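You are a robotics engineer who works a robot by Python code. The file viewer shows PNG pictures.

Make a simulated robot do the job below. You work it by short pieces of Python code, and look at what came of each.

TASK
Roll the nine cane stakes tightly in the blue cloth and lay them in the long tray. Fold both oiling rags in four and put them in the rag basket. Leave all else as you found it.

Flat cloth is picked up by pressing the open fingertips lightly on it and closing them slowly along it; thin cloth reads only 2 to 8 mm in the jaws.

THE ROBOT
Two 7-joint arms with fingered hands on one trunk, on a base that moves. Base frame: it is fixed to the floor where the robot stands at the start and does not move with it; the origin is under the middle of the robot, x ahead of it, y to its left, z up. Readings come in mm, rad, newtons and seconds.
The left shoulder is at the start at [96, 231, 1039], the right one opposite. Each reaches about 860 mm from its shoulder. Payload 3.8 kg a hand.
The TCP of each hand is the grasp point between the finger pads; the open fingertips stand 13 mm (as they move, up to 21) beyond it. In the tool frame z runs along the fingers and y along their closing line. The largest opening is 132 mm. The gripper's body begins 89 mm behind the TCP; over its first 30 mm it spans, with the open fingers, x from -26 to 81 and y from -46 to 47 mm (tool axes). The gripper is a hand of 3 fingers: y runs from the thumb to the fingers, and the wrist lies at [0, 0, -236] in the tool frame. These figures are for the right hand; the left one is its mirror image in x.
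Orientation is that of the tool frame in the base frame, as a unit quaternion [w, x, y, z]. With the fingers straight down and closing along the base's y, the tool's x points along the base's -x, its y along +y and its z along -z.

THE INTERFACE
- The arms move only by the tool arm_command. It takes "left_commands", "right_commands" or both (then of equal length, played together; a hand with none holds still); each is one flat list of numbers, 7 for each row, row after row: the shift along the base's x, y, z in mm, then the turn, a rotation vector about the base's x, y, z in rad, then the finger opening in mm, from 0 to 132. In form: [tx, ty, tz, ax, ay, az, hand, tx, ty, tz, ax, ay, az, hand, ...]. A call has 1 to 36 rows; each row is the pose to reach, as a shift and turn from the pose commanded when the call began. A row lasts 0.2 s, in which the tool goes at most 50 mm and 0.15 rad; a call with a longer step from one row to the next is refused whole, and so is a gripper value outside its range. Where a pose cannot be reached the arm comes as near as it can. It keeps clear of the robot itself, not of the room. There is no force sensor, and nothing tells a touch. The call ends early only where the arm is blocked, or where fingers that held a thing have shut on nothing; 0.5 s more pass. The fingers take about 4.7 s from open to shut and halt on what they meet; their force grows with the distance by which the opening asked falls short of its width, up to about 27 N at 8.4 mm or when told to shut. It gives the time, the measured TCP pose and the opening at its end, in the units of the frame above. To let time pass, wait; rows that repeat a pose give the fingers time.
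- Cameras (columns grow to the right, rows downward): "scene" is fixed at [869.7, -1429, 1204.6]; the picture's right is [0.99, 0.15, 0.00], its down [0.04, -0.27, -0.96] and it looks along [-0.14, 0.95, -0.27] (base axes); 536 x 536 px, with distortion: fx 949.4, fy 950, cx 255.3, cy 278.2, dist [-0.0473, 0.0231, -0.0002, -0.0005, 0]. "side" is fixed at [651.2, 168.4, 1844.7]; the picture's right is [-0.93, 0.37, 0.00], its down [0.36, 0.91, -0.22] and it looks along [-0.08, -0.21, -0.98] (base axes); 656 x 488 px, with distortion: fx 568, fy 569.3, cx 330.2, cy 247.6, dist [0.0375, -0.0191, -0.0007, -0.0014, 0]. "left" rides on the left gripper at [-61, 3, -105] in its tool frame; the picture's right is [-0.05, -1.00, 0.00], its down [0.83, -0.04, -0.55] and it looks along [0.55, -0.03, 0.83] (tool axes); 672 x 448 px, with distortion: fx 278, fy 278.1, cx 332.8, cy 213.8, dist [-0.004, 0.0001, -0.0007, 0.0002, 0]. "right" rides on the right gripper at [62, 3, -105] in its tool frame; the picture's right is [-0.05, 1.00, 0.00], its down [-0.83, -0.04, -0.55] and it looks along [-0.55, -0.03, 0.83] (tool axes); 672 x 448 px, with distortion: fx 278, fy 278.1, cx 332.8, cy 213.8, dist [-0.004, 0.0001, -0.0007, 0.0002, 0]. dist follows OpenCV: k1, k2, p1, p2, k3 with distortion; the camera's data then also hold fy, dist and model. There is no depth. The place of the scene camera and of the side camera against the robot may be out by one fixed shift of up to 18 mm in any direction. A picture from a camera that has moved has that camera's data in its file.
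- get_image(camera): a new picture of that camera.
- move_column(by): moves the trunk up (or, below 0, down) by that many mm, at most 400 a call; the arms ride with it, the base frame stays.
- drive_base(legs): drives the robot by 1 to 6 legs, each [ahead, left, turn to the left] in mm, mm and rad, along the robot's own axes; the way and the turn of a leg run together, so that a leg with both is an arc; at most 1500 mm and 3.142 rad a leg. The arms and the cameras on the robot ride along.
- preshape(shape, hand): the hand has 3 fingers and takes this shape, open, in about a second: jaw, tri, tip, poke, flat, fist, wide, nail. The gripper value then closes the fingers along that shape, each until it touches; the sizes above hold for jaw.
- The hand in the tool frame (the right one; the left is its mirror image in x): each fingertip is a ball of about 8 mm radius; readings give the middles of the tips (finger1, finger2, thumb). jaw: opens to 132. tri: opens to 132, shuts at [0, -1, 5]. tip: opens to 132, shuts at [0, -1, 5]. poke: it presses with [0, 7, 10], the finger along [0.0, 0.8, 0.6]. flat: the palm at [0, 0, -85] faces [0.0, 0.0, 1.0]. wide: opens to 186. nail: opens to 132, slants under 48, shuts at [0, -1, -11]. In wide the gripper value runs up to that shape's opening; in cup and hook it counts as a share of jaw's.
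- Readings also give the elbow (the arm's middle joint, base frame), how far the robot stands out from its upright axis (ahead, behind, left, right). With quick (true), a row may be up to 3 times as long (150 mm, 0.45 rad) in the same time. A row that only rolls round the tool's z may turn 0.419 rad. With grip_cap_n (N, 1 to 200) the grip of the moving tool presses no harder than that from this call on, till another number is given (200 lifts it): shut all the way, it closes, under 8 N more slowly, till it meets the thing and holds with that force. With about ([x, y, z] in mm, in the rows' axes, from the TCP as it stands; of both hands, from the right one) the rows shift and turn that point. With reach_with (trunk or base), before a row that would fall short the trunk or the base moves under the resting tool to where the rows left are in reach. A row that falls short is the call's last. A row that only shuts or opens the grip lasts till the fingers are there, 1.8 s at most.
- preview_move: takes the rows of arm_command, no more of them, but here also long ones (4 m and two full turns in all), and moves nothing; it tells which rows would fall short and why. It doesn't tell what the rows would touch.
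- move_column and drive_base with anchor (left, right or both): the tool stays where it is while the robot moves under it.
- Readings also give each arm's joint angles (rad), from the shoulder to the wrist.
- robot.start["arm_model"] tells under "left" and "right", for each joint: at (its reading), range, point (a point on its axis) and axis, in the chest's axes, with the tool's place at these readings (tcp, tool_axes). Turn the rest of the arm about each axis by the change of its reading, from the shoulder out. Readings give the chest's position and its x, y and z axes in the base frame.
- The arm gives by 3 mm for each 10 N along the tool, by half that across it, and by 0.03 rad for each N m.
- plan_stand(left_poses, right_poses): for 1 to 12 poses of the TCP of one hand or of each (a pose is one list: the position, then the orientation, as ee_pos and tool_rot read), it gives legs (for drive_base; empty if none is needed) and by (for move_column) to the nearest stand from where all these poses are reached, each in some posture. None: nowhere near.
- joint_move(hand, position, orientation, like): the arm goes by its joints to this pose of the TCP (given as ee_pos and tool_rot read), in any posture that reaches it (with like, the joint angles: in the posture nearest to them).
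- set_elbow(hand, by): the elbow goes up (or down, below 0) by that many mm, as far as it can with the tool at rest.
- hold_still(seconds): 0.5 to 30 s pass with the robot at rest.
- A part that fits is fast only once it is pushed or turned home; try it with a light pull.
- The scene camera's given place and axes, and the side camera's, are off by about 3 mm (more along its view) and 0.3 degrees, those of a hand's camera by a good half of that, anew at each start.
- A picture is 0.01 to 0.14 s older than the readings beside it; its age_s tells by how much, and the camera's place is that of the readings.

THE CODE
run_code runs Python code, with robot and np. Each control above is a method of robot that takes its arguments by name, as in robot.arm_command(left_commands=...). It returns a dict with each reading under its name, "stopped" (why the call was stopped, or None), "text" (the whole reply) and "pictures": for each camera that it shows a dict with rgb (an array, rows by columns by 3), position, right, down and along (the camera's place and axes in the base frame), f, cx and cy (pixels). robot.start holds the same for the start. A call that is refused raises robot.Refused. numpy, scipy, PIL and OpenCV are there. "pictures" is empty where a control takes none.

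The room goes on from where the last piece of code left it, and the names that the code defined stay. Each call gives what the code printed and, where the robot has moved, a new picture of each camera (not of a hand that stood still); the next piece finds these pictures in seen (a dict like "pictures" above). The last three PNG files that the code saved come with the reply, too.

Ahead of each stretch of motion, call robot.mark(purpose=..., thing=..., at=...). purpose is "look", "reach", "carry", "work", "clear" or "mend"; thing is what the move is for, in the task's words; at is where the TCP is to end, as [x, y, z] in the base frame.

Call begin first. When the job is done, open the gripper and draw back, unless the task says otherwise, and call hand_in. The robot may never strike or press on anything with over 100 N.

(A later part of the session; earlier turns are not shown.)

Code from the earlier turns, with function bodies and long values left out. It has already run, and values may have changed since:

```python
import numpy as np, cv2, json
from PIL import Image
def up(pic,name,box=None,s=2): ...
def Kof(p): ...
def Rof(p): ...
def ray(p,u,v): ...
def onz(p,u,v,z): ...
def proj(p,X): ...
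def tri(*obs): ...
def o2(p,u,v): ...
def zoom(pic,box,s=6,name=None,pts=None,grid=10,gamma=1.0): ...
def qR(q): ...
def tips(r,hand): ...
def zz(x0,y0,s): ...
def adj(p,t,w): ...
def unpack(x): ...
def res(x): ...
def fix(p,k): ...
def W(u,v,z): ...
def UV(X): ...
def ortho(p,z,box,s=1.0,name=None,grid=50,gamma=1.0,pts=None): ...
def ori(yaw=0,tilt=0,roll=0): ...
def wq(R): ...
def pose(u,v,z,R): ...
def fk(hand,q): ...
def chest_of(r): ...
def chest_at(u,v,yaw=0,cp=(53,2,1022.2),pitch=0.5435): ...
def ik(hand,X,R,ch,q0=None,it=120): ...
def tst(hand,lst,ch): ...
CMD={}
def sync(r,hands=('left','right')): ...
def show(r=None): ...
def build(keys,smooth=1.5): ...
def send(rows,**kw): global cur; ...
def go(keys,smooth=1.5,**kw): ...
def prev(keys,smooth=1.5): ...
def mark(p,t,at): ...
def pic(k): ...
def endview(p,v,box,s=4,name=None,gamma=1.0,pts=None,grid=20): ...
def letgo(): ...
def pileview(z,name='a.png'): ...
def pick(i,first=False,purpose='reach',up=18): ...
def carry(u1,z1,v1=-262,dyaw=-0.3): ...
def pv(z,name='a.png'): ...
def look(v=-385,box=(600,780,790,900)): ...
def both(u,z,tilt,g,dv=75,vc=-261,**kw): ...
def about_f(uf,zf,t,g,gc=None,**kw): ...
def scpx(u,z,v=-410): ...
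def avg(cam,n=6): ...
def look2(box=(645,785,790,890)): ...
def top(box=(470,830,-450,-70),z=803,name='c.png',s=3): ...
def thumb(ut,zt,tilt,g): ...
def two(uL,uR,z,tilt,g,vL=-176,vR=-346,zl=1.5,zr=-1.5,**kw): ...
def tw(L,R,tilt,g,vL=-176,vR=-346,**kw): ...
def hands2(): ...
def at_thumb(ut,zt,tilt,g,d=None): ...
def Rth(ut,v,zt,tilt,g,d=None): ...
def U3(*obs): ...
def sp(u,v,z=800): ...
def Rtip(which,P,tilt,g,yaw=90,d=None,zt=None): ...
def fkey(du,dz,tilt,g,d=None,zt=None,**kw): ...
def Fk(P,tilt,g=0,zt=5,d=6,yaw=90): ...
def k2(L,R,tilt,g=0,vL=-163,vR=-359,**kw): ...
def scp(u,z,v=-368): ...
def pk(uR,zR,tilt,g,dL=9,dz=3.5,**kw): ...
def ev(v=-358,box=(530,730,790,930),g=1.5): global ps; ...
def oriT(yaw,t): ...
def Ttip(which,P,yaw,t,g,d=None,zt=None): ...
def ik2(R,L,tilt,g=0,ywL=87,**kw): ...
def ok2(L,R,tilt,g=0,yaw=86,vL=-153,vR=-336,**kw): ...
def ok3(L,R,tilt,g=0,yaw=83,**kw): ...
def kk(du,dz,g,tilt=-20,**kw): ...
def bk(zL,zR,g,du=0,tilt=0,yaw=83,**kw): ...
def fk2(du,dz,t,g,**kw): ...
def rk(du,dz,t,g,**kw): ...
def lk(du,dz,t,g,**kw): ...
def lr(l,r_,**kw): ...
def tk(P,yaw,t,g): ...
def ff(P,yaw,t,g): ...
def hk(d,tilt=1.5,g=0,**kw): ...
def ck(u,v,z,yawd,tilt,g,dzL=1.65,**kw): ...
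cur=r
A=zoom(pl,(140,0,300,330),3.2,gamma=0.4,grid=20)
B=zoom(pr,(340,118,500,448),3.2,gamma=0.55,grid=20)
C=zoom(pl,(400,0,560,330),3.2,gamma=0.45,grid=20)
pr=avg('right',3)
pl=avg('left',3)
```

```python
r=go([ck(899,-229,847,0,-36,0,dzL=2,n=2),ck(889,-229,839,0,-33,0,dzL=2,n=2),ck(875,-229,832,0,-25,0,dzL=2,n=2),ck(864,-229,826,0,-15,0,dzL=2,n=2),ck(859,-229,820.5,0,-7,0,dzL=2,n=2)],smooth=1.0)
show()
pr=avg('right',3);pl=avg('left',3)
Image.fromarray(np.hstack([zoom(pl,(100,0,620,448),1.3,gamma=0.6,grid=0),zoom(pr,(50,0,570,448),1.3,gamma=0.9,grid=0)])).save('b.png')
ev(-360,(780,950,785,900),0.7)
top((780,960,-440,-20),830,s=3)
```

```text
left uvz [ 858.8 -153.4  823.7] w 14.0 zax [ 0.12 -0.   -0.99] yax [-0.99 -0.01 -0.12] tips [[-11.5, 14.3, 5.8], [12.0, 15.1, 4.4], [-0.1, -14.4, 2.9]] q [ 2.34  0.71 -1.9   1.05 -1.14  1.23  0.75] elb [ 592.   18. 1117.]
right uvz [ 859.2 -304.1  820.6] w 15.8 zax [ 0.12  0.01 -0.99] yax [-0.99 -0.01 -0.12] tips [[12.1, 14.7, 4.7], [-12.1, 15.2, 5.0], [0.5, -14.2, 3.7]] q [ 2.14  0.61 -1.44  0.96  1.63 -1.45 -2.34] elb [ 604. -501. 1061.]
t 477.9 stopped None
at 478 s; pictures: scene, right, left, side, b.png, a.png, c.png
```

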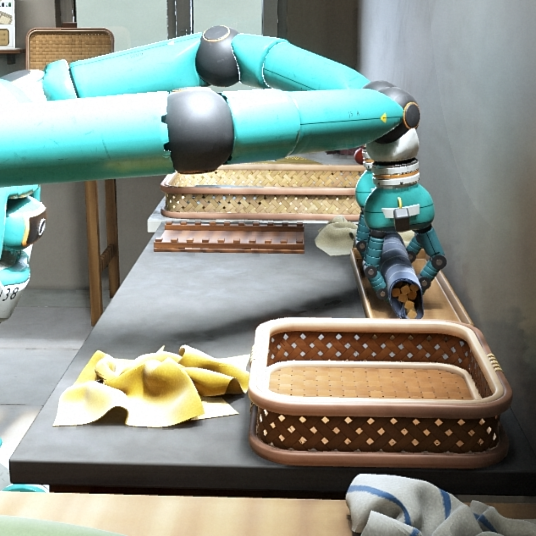

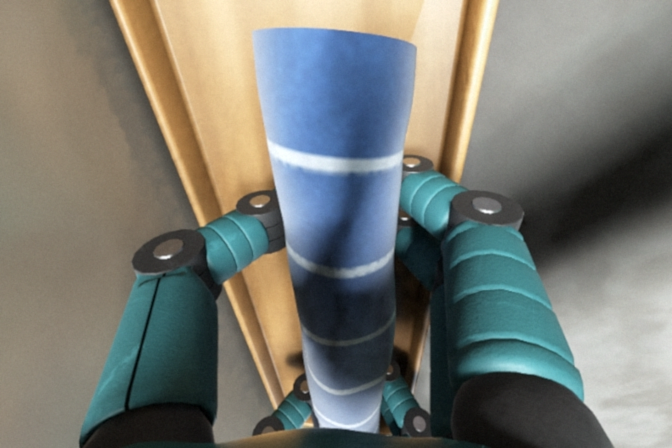

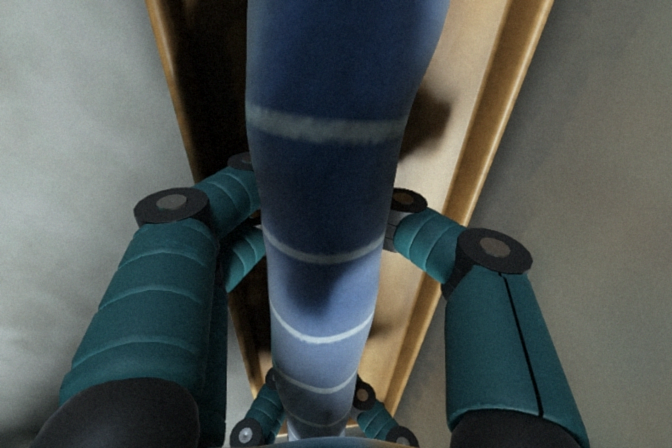

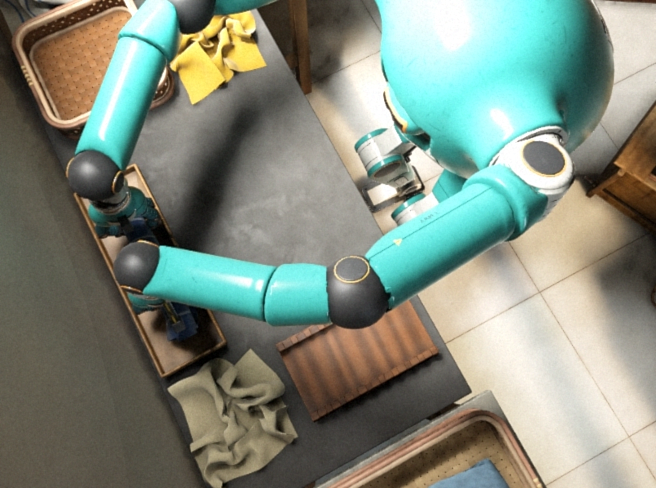

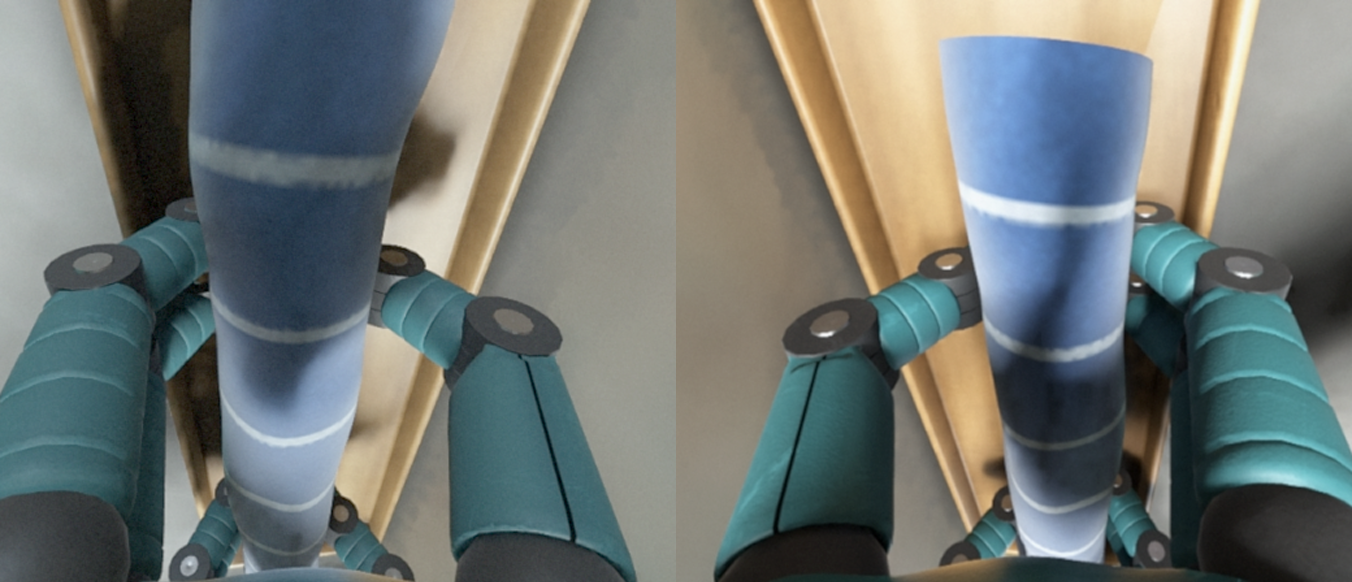

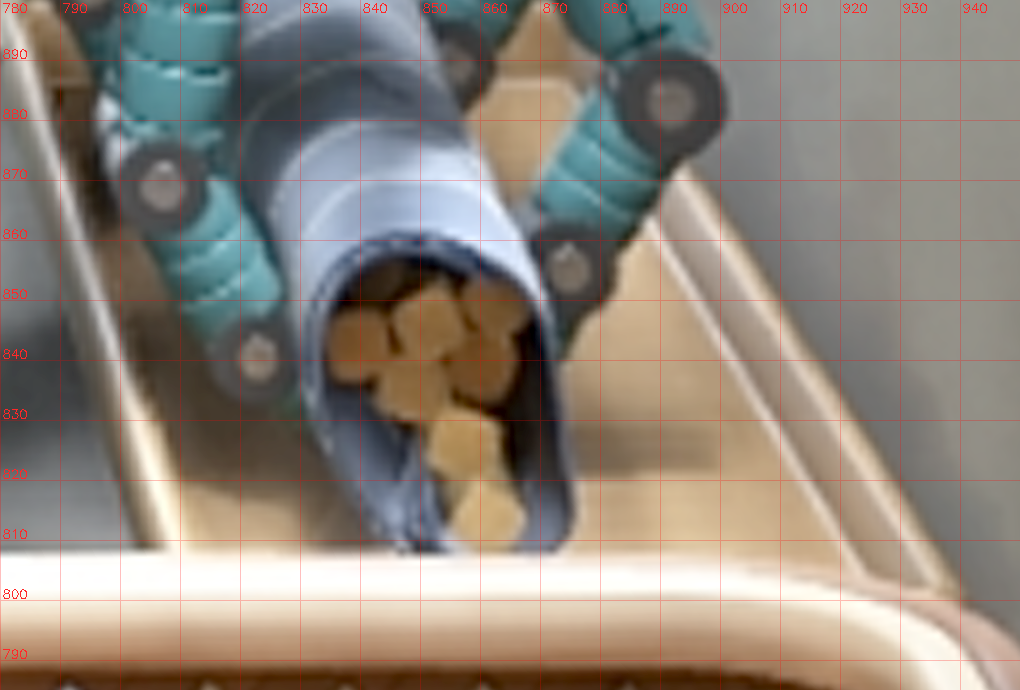

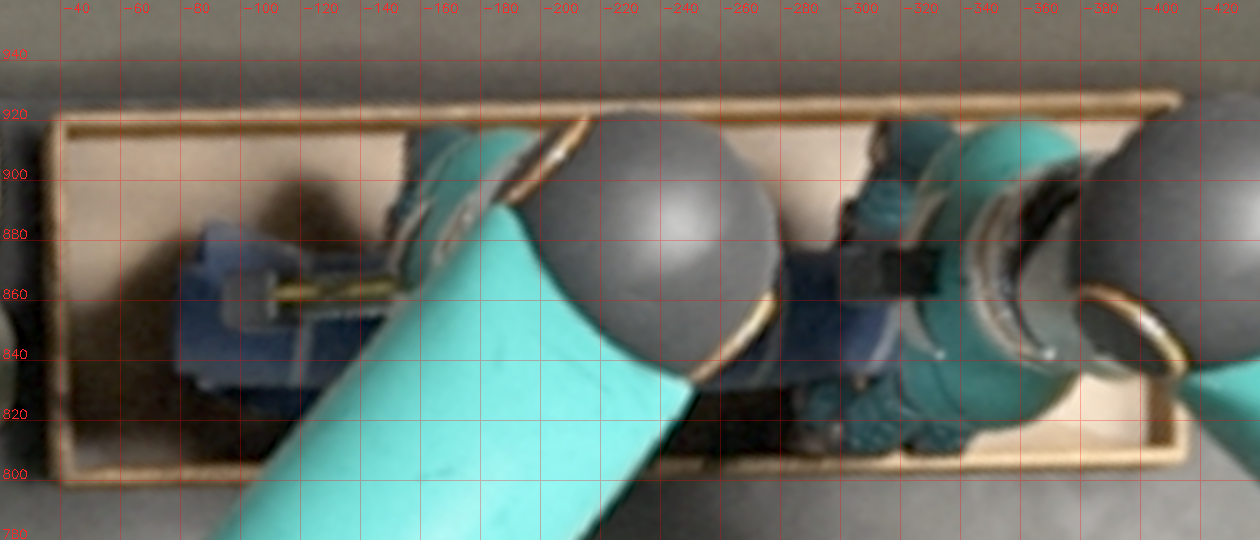

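```python
def sk(vL,vR,g,z=822.2,tilt=-5,u=859,**kw): return dict(L=((u,vL,z+2.2),oriT(90.3,tilt),g),R=((u,vR,z-2.2),oriT(90.3,tilt),g),**kw)
CMD['left'][2]=15;CMD['right'][2]=16
mark('clear','stakes rolled in the blue cloth',(859,-229,822))
r=go([sk(-153.4,-304.3,25,n=2.5),sk(-123,-329,25,n=3.5)],smooth=0.8)
show()
pr=avg('right',3);pl=avg('left',3)
Image.fromarray(np.hstack([zoom(pl,(100,0,620,448),1.3,gamma=0.6,grid=0),zoom(pr,(50,0,570,448),1.3,gamma=0.9,grid=0)])).save('b.png')
ev(-360,(780,950,785,900),0.7)
```

```text
left uvz [ 859.3 -123.5  823.7] w 24.5 zax [ 0.09 -0.   -1.  ] yax [-1.   -0.   -0.09] tips [[-12.4, 21.0, 5.8], [11.9, 21.7, 4.6], [0.3, -21.4, 4.2]] q [ 2.32  0.76 -1.89  1.04 -1.13  1.26  0.67] elb [ 591.   35. 1115.]
right uvz [ 859.4 -328.6  820. ] w 24.8 zax [ 0.08  0.   -1.  ] yax [-1.   -0.01 -0.09] tips [[11.8, 21.4, 4.6], [-12.5, 20.7, 4.0], [-0.3, -22.4, 4.3]] q [ 2.13  0.65 -1.42  0.95  1.64 -1.48 -2.38] elb [ 604. -514. 1059.]
t 480.0 stopped None
at 480 s; pictures: scene, right, left, side, b.png, a.png
```

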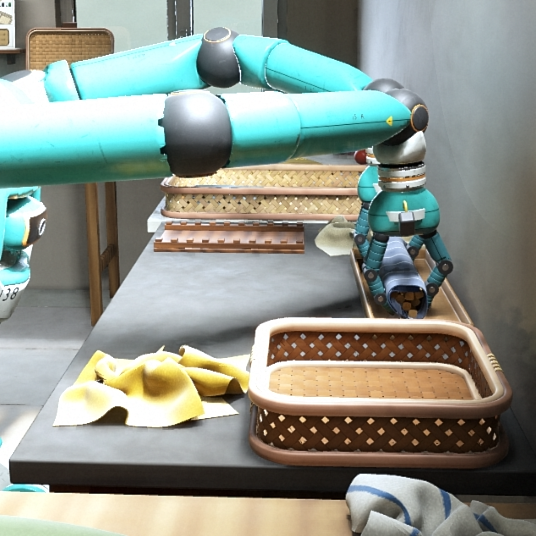

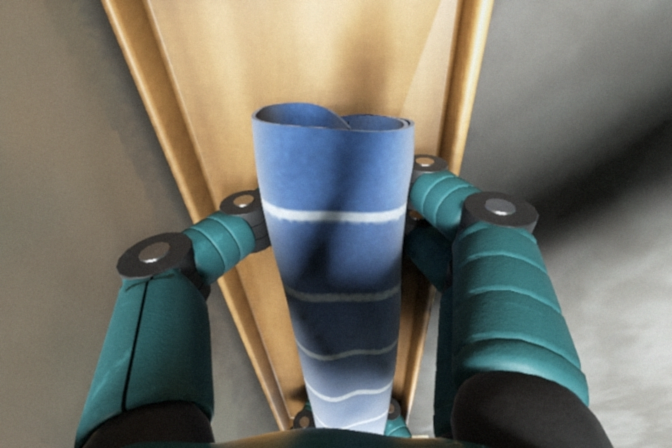

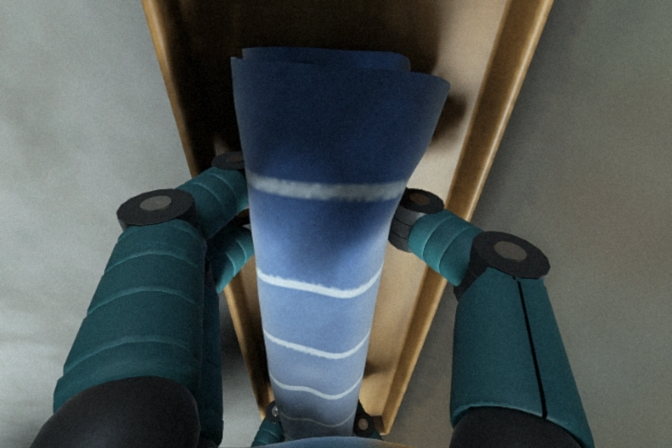

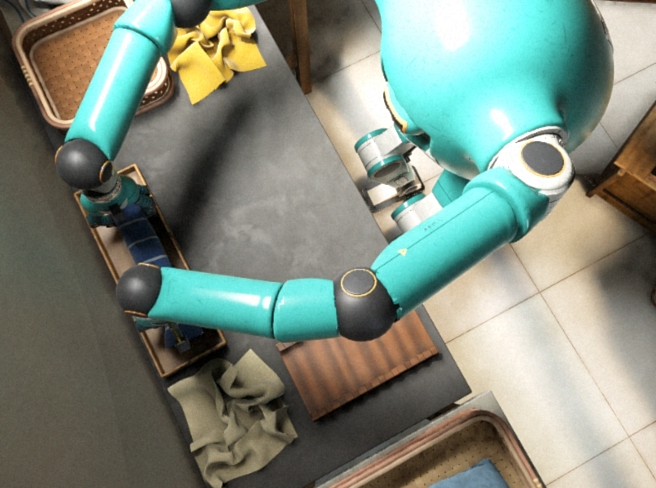

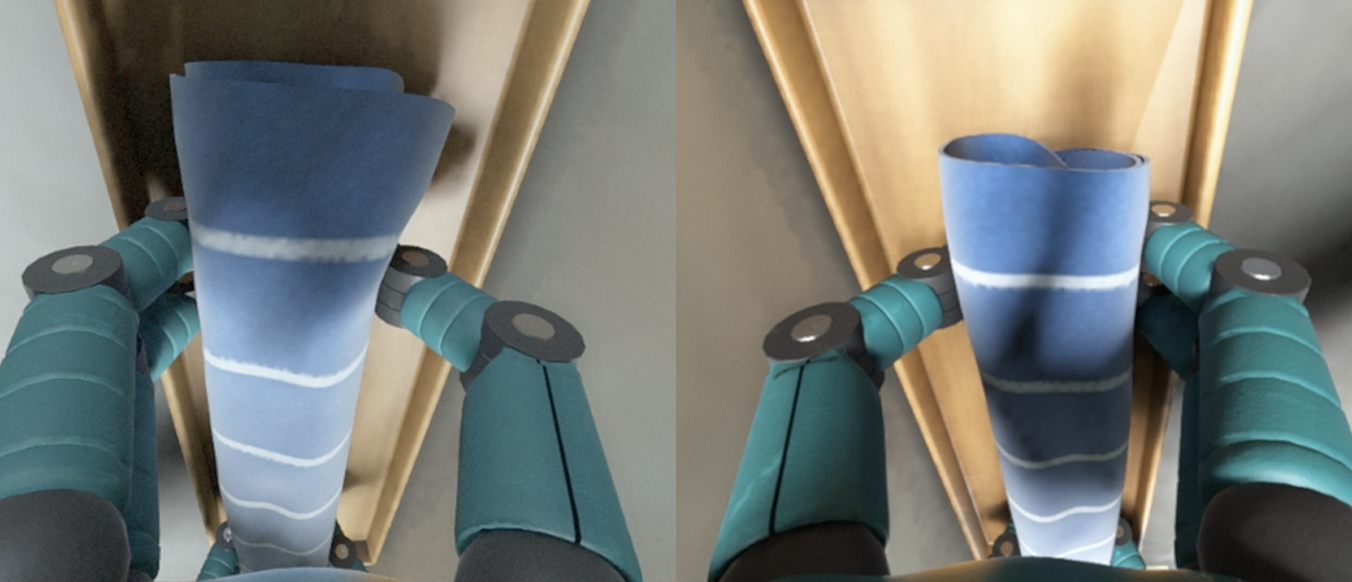

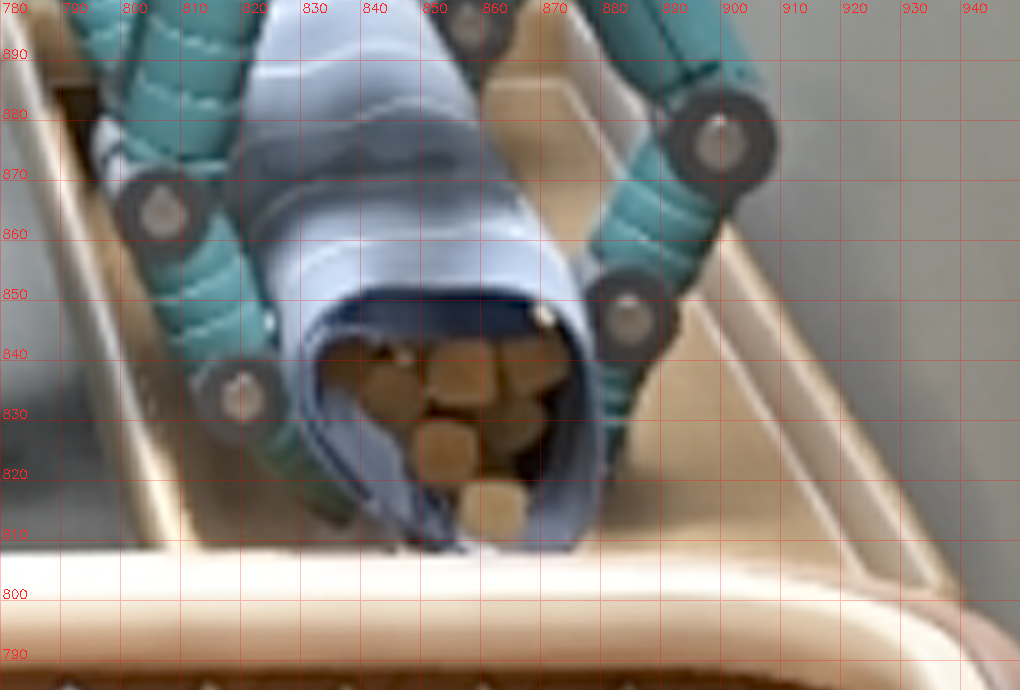

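```python
r=go([sk(-69,-383,25,n=7)],smooth=0.8)
show()
pr=avg('right',3);pl=avg('left',3)
Image.fromarray(np.hstack([zoom(pl,(100,0,620,448),1.3,gamma=0.6,grid=0),zoom(pr,(50,0,570,448),1.3,gamma=0.9,grid=0)])).save('b.png')
ev(-360,(780,950,785,900),0.7)
top((780,960,-440,-20),825,s=3)
```

```text
left uvz [859.6 -69.  824.7] w 23.8 zax [ 0.09 -0.   -1.  ] yax [-1.   -0.   -0.09] tips [[-12.0, 20.2, 6.3], [12.4, 20.1, 5.7], [0.2, -21.9, 4.1]] q [ 2.3   0.87 -1.89  1.09 -1.14  1.26  0.6 ] elb [ 581.   73. 1117.]
right uvz [ 859.6 -383.   819.8] w 25.2 zax [ 0.09  0.   -1.  ] yax [-1.   -0.01 -0.09] tips [[12.0, 19.5, 4.8], [-12.5, 20.7, 4.0], [-0.3, -22.4, 4.3]] q [ 2.1   0.79 -1.43  1.05  1.65 -1.46 -2.42] elb [ 596. -559. 1063.]
t 482.0 stopped None
at 482 s; pictures: scene, right, left, side, b.png, a.png, c.png
```

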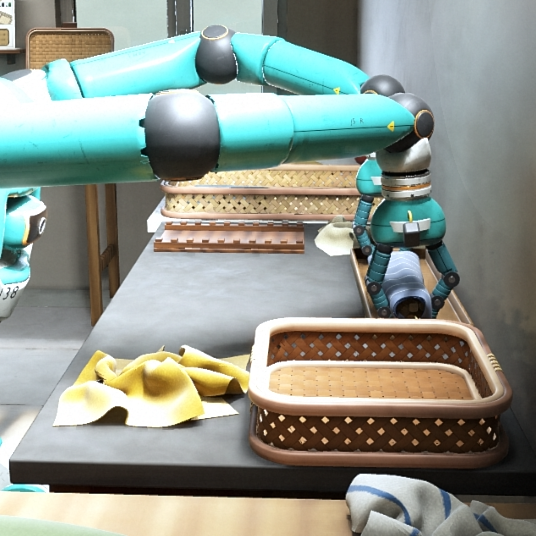

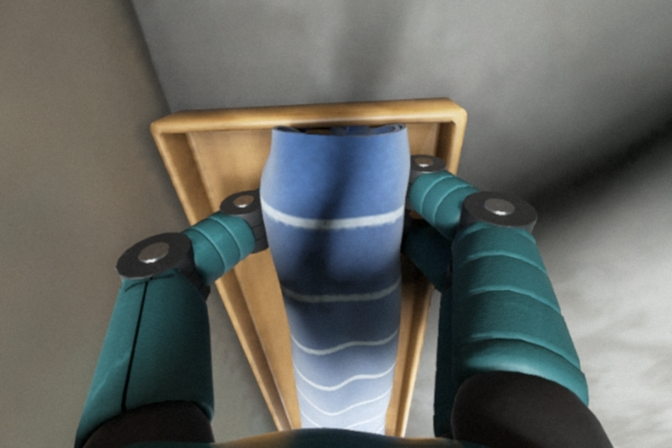

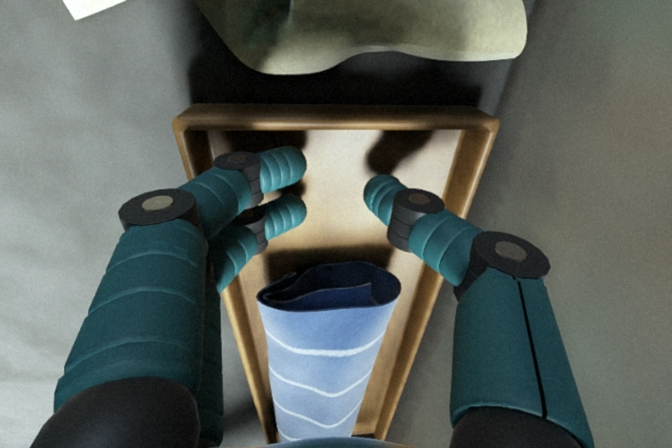

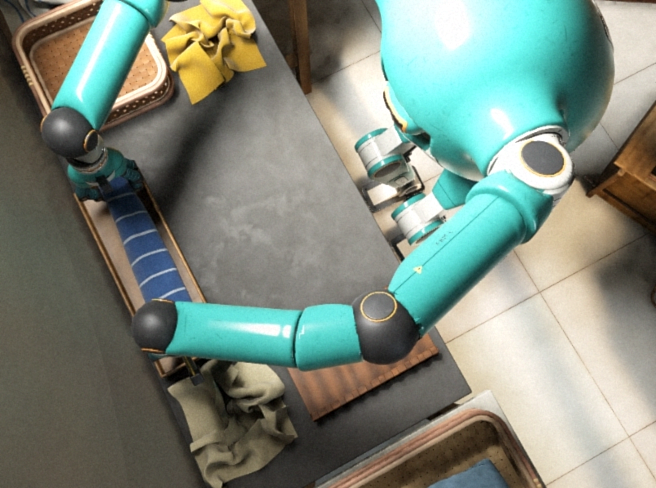

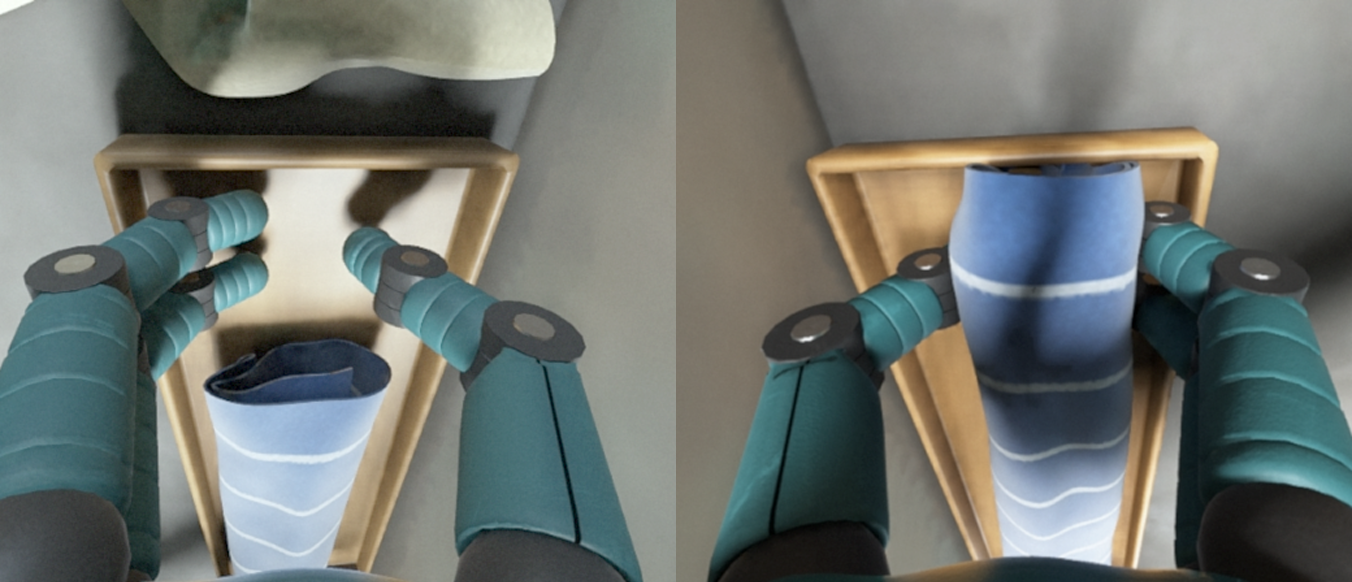

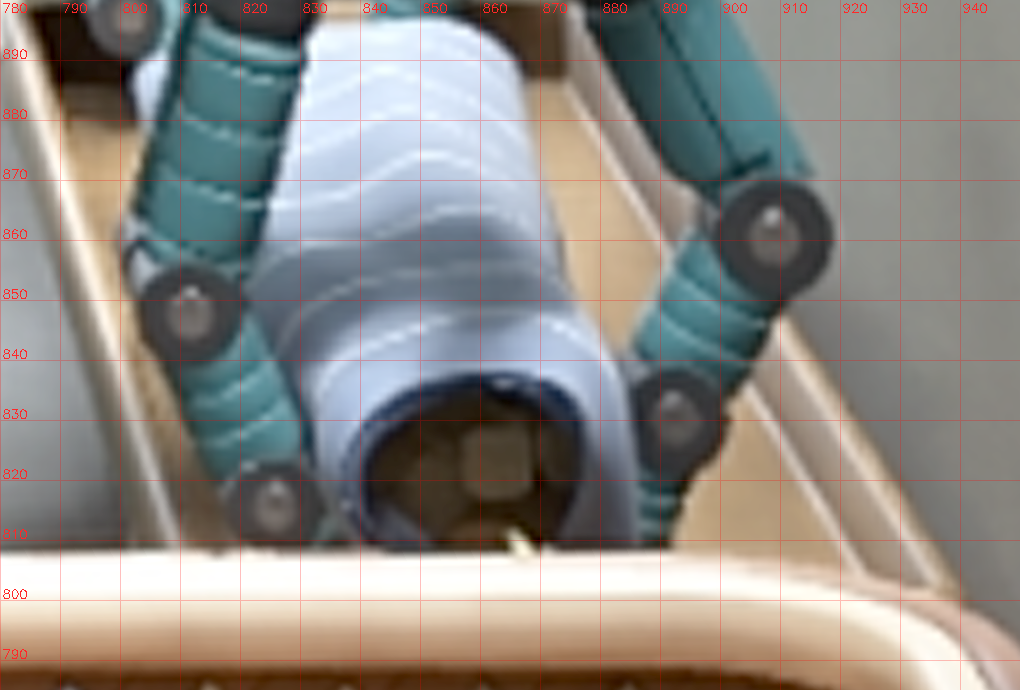

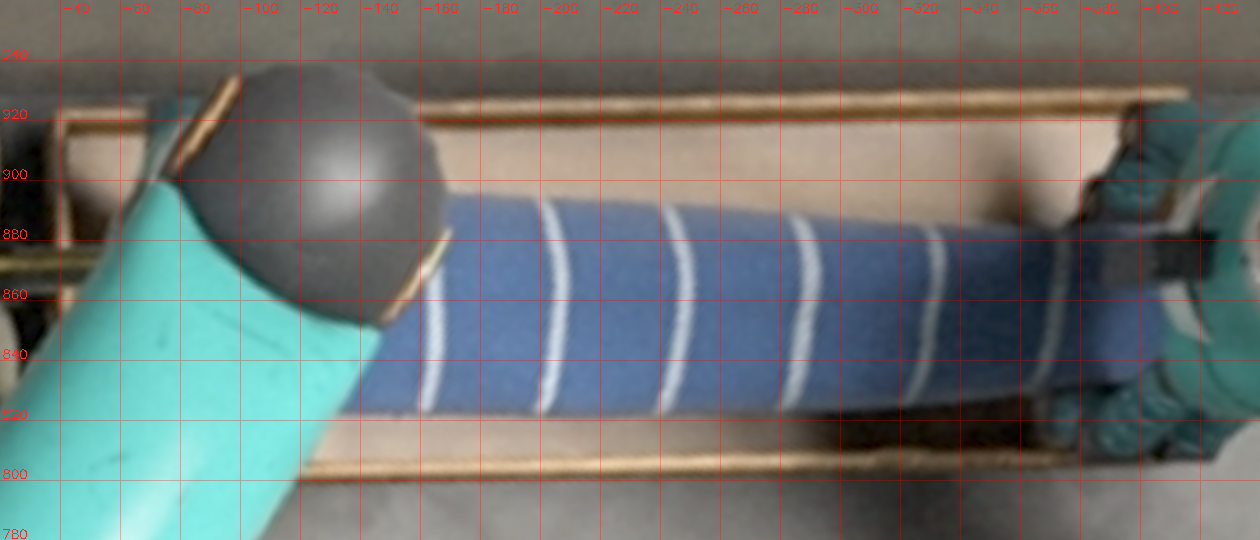

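```python
def Rk(v,g,z=820,tilt=-5,u=859): return ((u,v,z),oriT(90.3,tilt),g)
mark('clear','stakes rolled in the blue cloth',(859,-345,820))
r=go([dict(L=((857,-68,862),oriT(90,-8),28),R=Rk(-382,25),n=2),dict(L=((820,-30,935),oriT(90,-14),40),R=Rk(-343,25),n=4.5)],smooth=1.2)
# thumb out, fingers stay
F0=np.array([859-21.3-0.4,-343,813.3])
r=go([dict(R=ff(F0+[0,0,-0.8],90.3,-2,44),n=6),dict(R=ff(F0+[0,0,-1],90.3,-1,60),n=5)],smooth=0.5)
show()
pr=avg('right',3);pl=avg('left',3)
Image.fromarray(np.hstack([zoom(pl,(100,0,620,448),1.3,gamma=0.8,grid=0),zoom(pr,(50,0,570,448),1.3,gamma=0.9,grid=0)])).save('b.png')
ev(-365,(780,950,785,900),0.7)
top((780,960,-440,-20),822,s=3)
```

```text
left uvz [819.4 -29.8 935.6] w 37.8 zax [ 0.24  0.   -0.97] yax [-0.97 -0.   -0.24] tips [[-11.6, 27.7, 6.2], [12.0, 26.5, 6.0], [0.2, -28.7, 4.1]] q [ 2.57  1.16 -1.92  1.47 -1.24  1.27  0.74] elb [ 520.  143. 1186.]
right uvz [ 874.5 -342.6  818. ] w 58.0 zax [ 0.02  0.   -1.  ] yax [-1.   -0.01 -0.02] tips [[12.4, 38.2, 5.1], [-12.5, 37.8, 6.5], [0.5, -36.5, 4.7]] q [ 2.13  0.55 -1.41  0.67  1.67 -1.55 -2.56] elb [ 605. -483. 1052.]
t 487.0 stopped None
at 487 s; pictures: scene, right, left, side, b.png, a.png, c.png
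```

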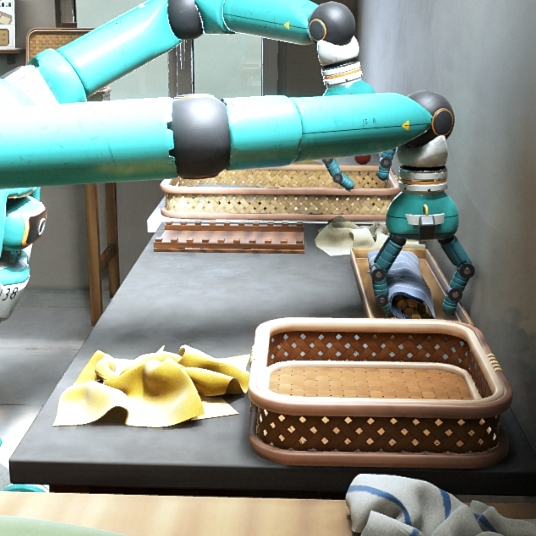

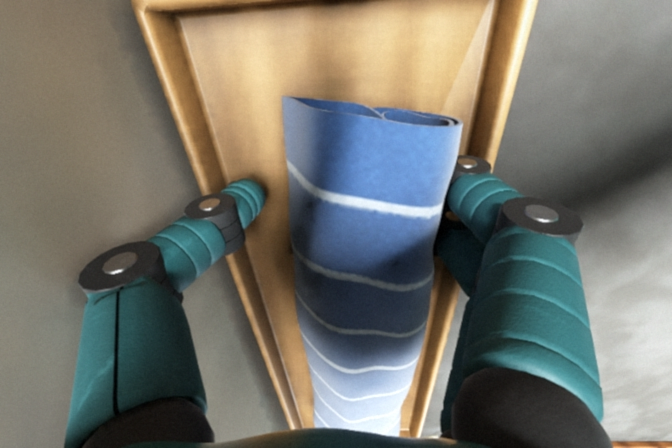

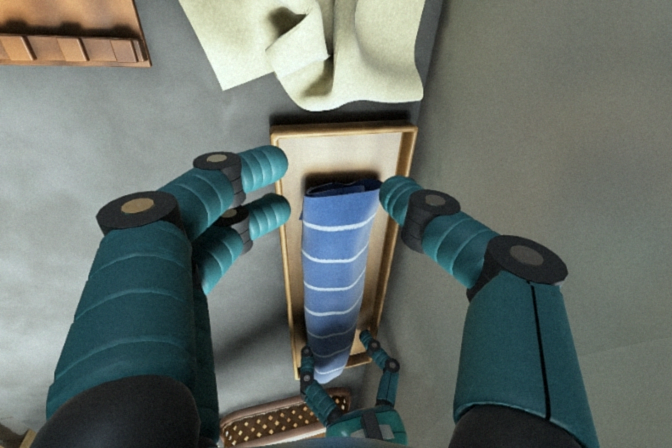

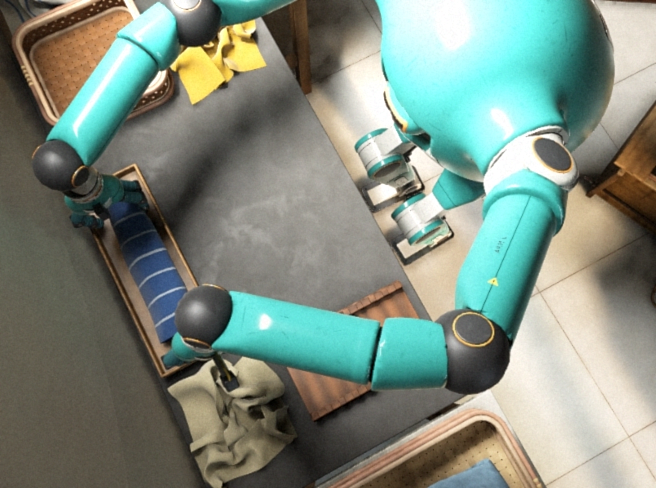

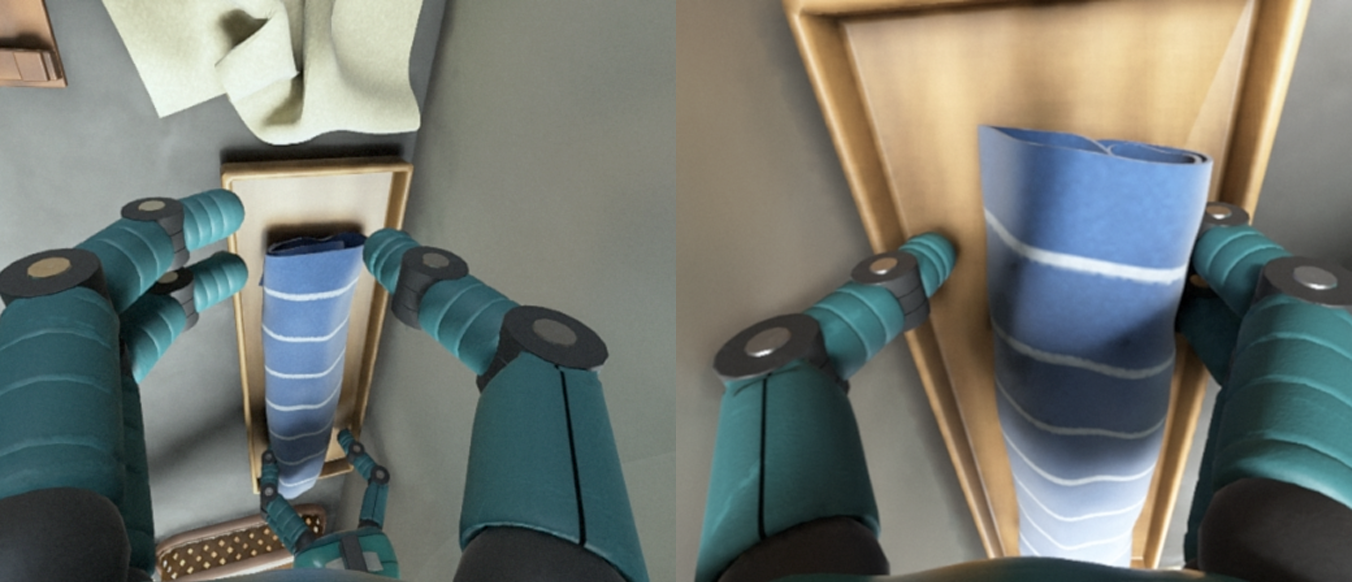

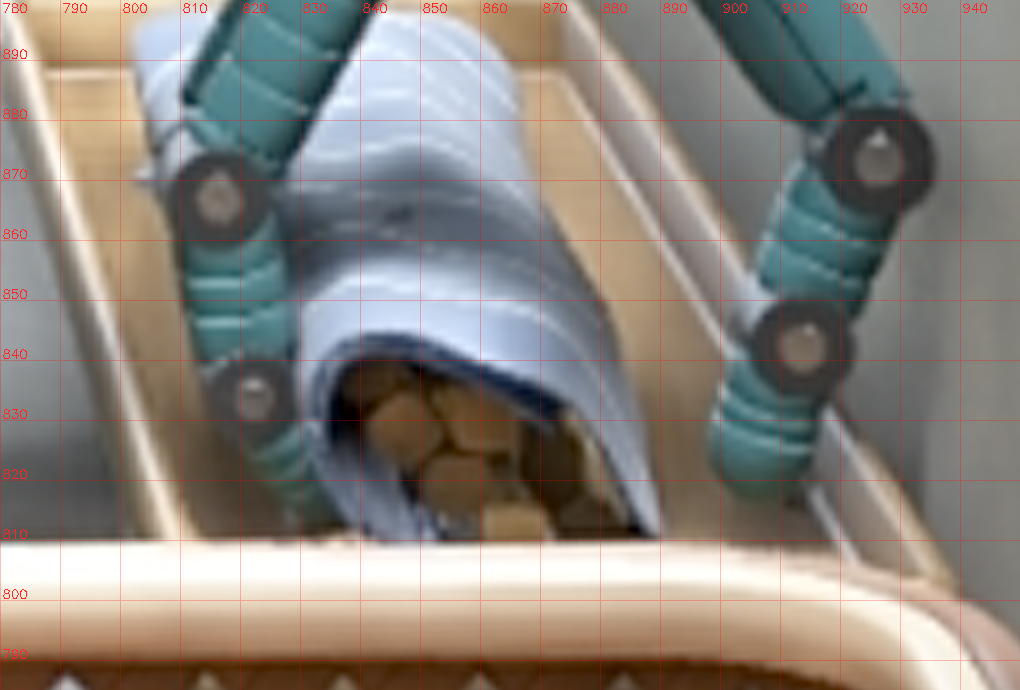

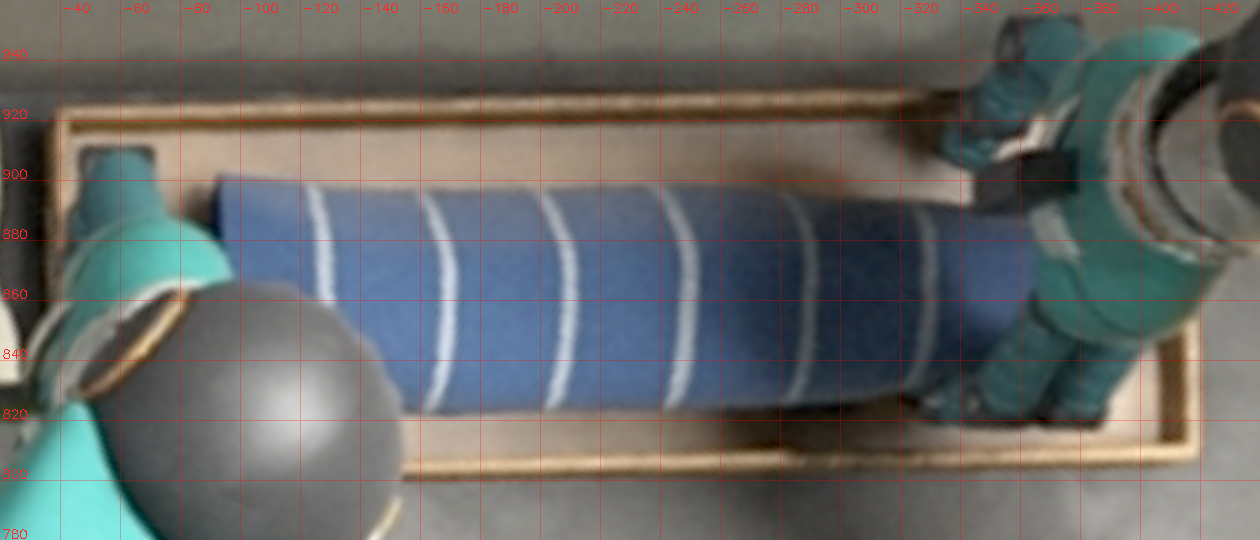

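```python
mark('clear','stakes rolled in the blue cloth',(800,-380,930))
r=go([dict(R=ff(F0+[-6,0,6],90.3,-2,62),n=2.5),dict(R=ff(F0+[-13,0,20],90.3,-4,68),n=2.5),dict(R=ff(F0+[-18,0,45],90.3,-8,70),n=2),dict(R=((800,-390,935),oriT(90,-10),60),n=3)],smooth=1.2)
show()
pr=avg('right',3);pl=avg('left',3)
Image.fromarray(np.hstack([zoom(pl,(100,0,620,448),1.3,gamma=0.8,grid=0),zoom(pr,(50,0,570,448),1.3,gamma=1.1,grid=0)])).save('b.png')
ev(-365,(780,950,785,900),0.9)
top((780,960,-440,-20),818,s=3)
```

```text
left uvz [820.  -29.8 935. ] w 37.8 zax [ 0.24  0.   -0.97] yax [-0.97 -0.   -0.24] tips [[-11.6, 27.7, 6.2], [12.0, 26.5, 6.0], [0.2, -28.7, 4.1]] q [ 2.57  1.16 -1.92  1.47 -1.24  1.27  0.74] elb [ 520.  143. 1185.]
right uvz [ 799.6 -390.4  935.1] w 59.8 zax [ 0.17  0.   -0.98] yax [-0.98  0.   -0.17] tips [[12.4, 38.2, 5.1], [-12.2, 38.0, 5.4], [0.5, -39.4, 4.3]] q [ 2.28  1.02 -1.39  1.45  1.7  -1.58 -2.2 ] elb [ 564. -614. 1127.]
t 490.0 stopped None
at 490 s; pictures: scene, right, side, b.png, a.png, c.png
```

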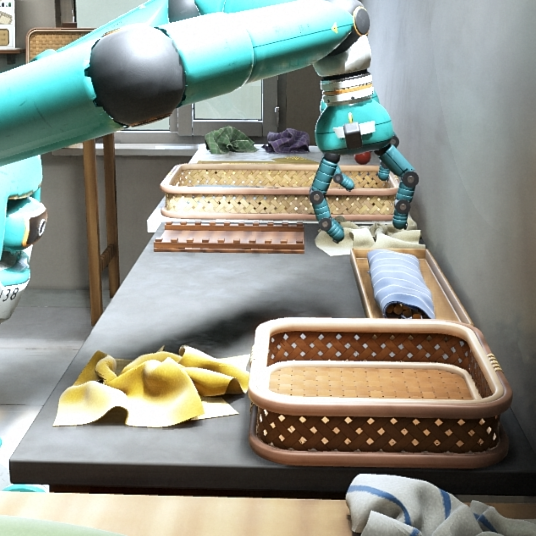

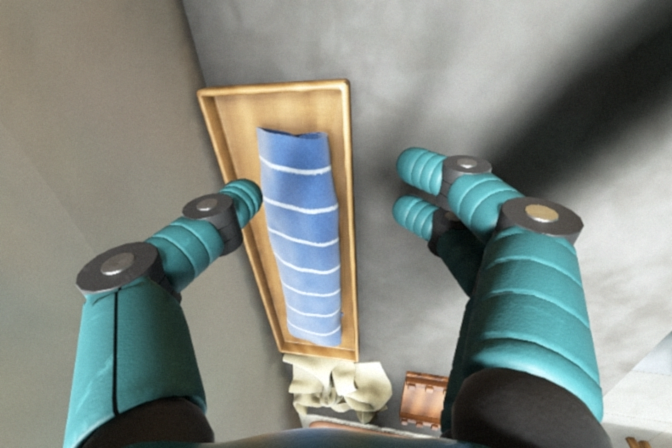

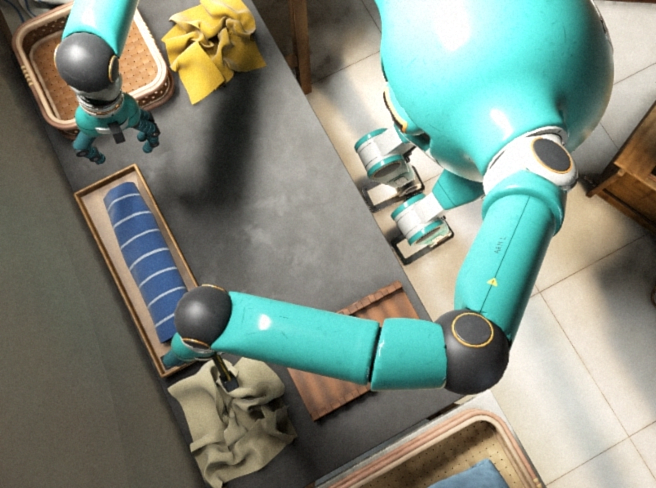

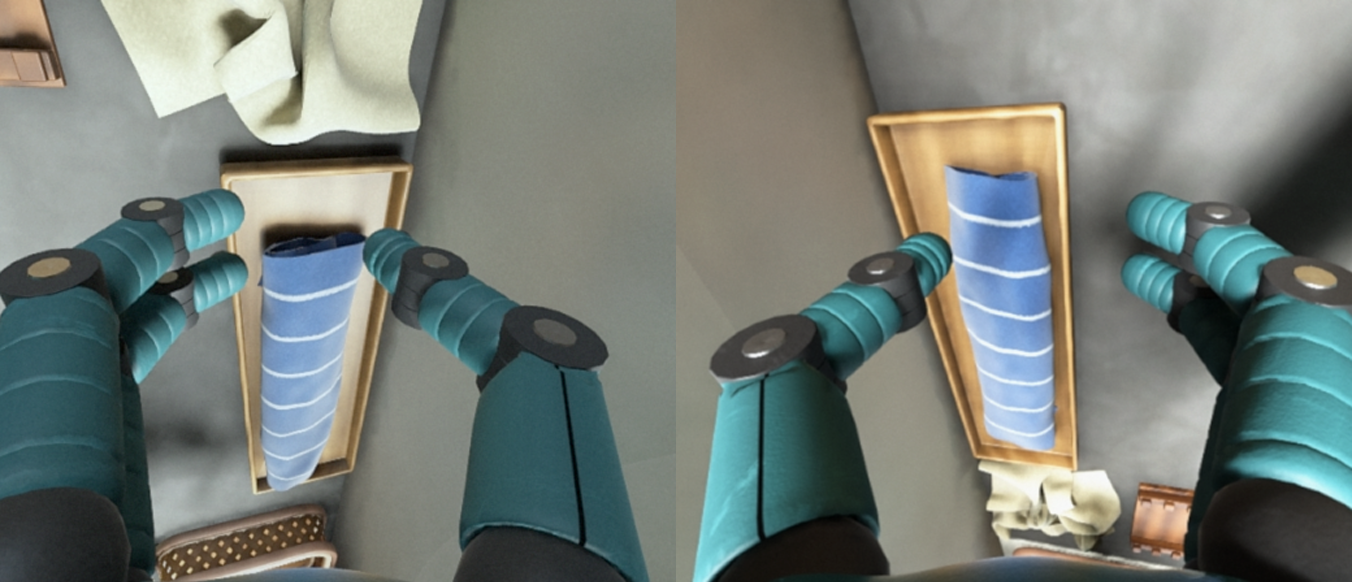

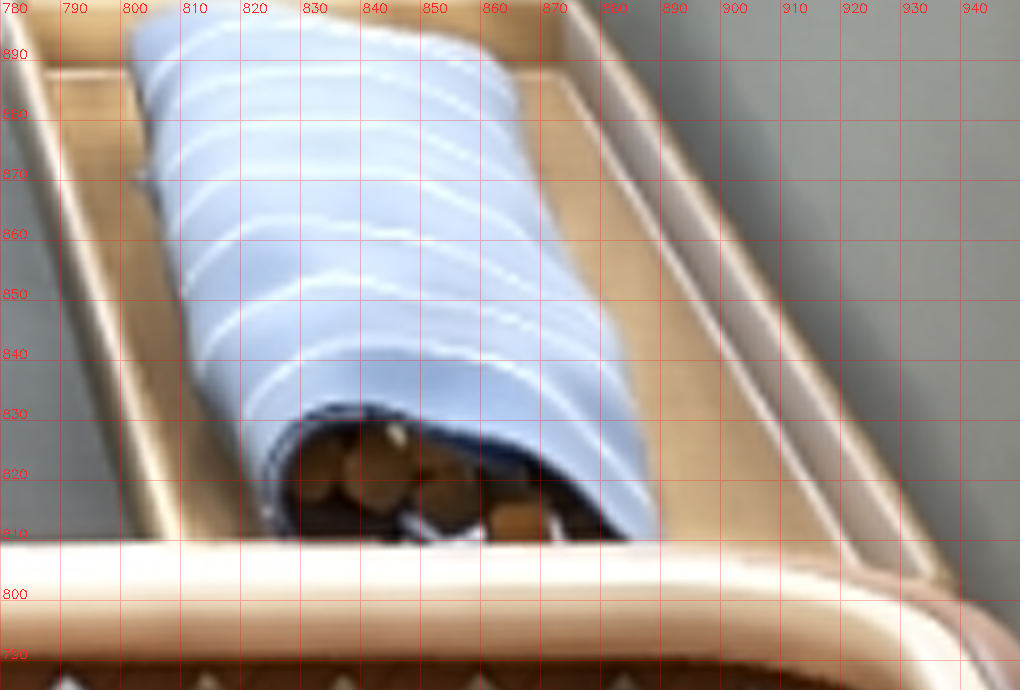

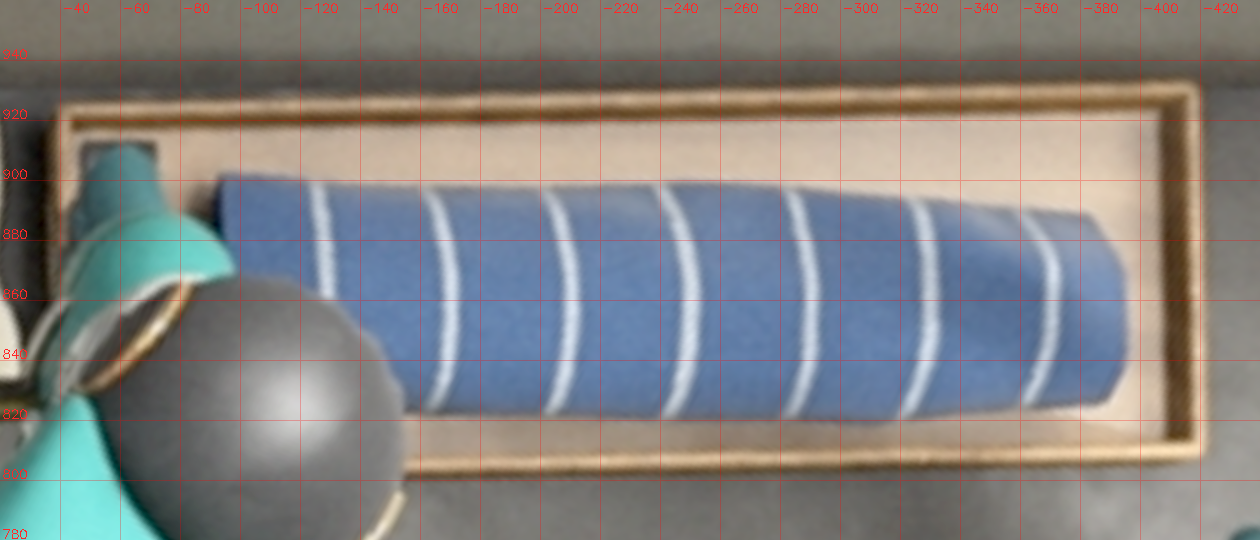

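```python
sd=avg('side',6);ps=avg('scene',4)
A=ortho(sd,803,(450,700,-720,-460),2.6,None,grid=20,gamma=0.9);B=ortho(sd,803,(700,950,-50,210),2.6,None,grid=20,gamma=0.8)
Image.fromarray(np.hstack([A,B])).save('c.png')
A=zoom(ps,(40,330,270,440),5,gamma=1.5,grid=0);B=zoom(ps,(295,205,439,274),8,gamma=1.5,grid=0)
Image.fromarray(np.vstack([A,B[:,:A.shape[1]]])).save('a.png')
print({k:v for k,v in cur.items() if k not in('pictures','text') and ('base' in k or 'chest' in k or 'column' in k or 'stand' in k)})
print(list(cur.keys()))
```

```text
{'stands out': [690.0, 280.0, 470.0, 430.0], 'chest position': [260.3, -224.6, 1026.4], 'chest axes': [[0.8536, 0.0928, -0.5125], [-0.1081, 0.9941, 0.0], [0.5095, 0.0554, 0.8587]]}
['stopped', 'text', 'clock', 'left_ee_pos', 'left_tool_rot', 'left_width', 'left_shape', 'left_fingertips', 'left_joint angles', 'left_elbow', 'right_ee_pos', 'right_tool_rot', 'right_width', 'right_shape', 'right_fingertips', 'right_joint angles', 'right_elbow', "right joints allow a turn about the tool's z of", 'trunk travel left (down, up)', 'robot x, y, heading', 'stands out', 'chest position', 'chest axes', 'pictures']
at 490 s; pictures: c.png, a.png
```

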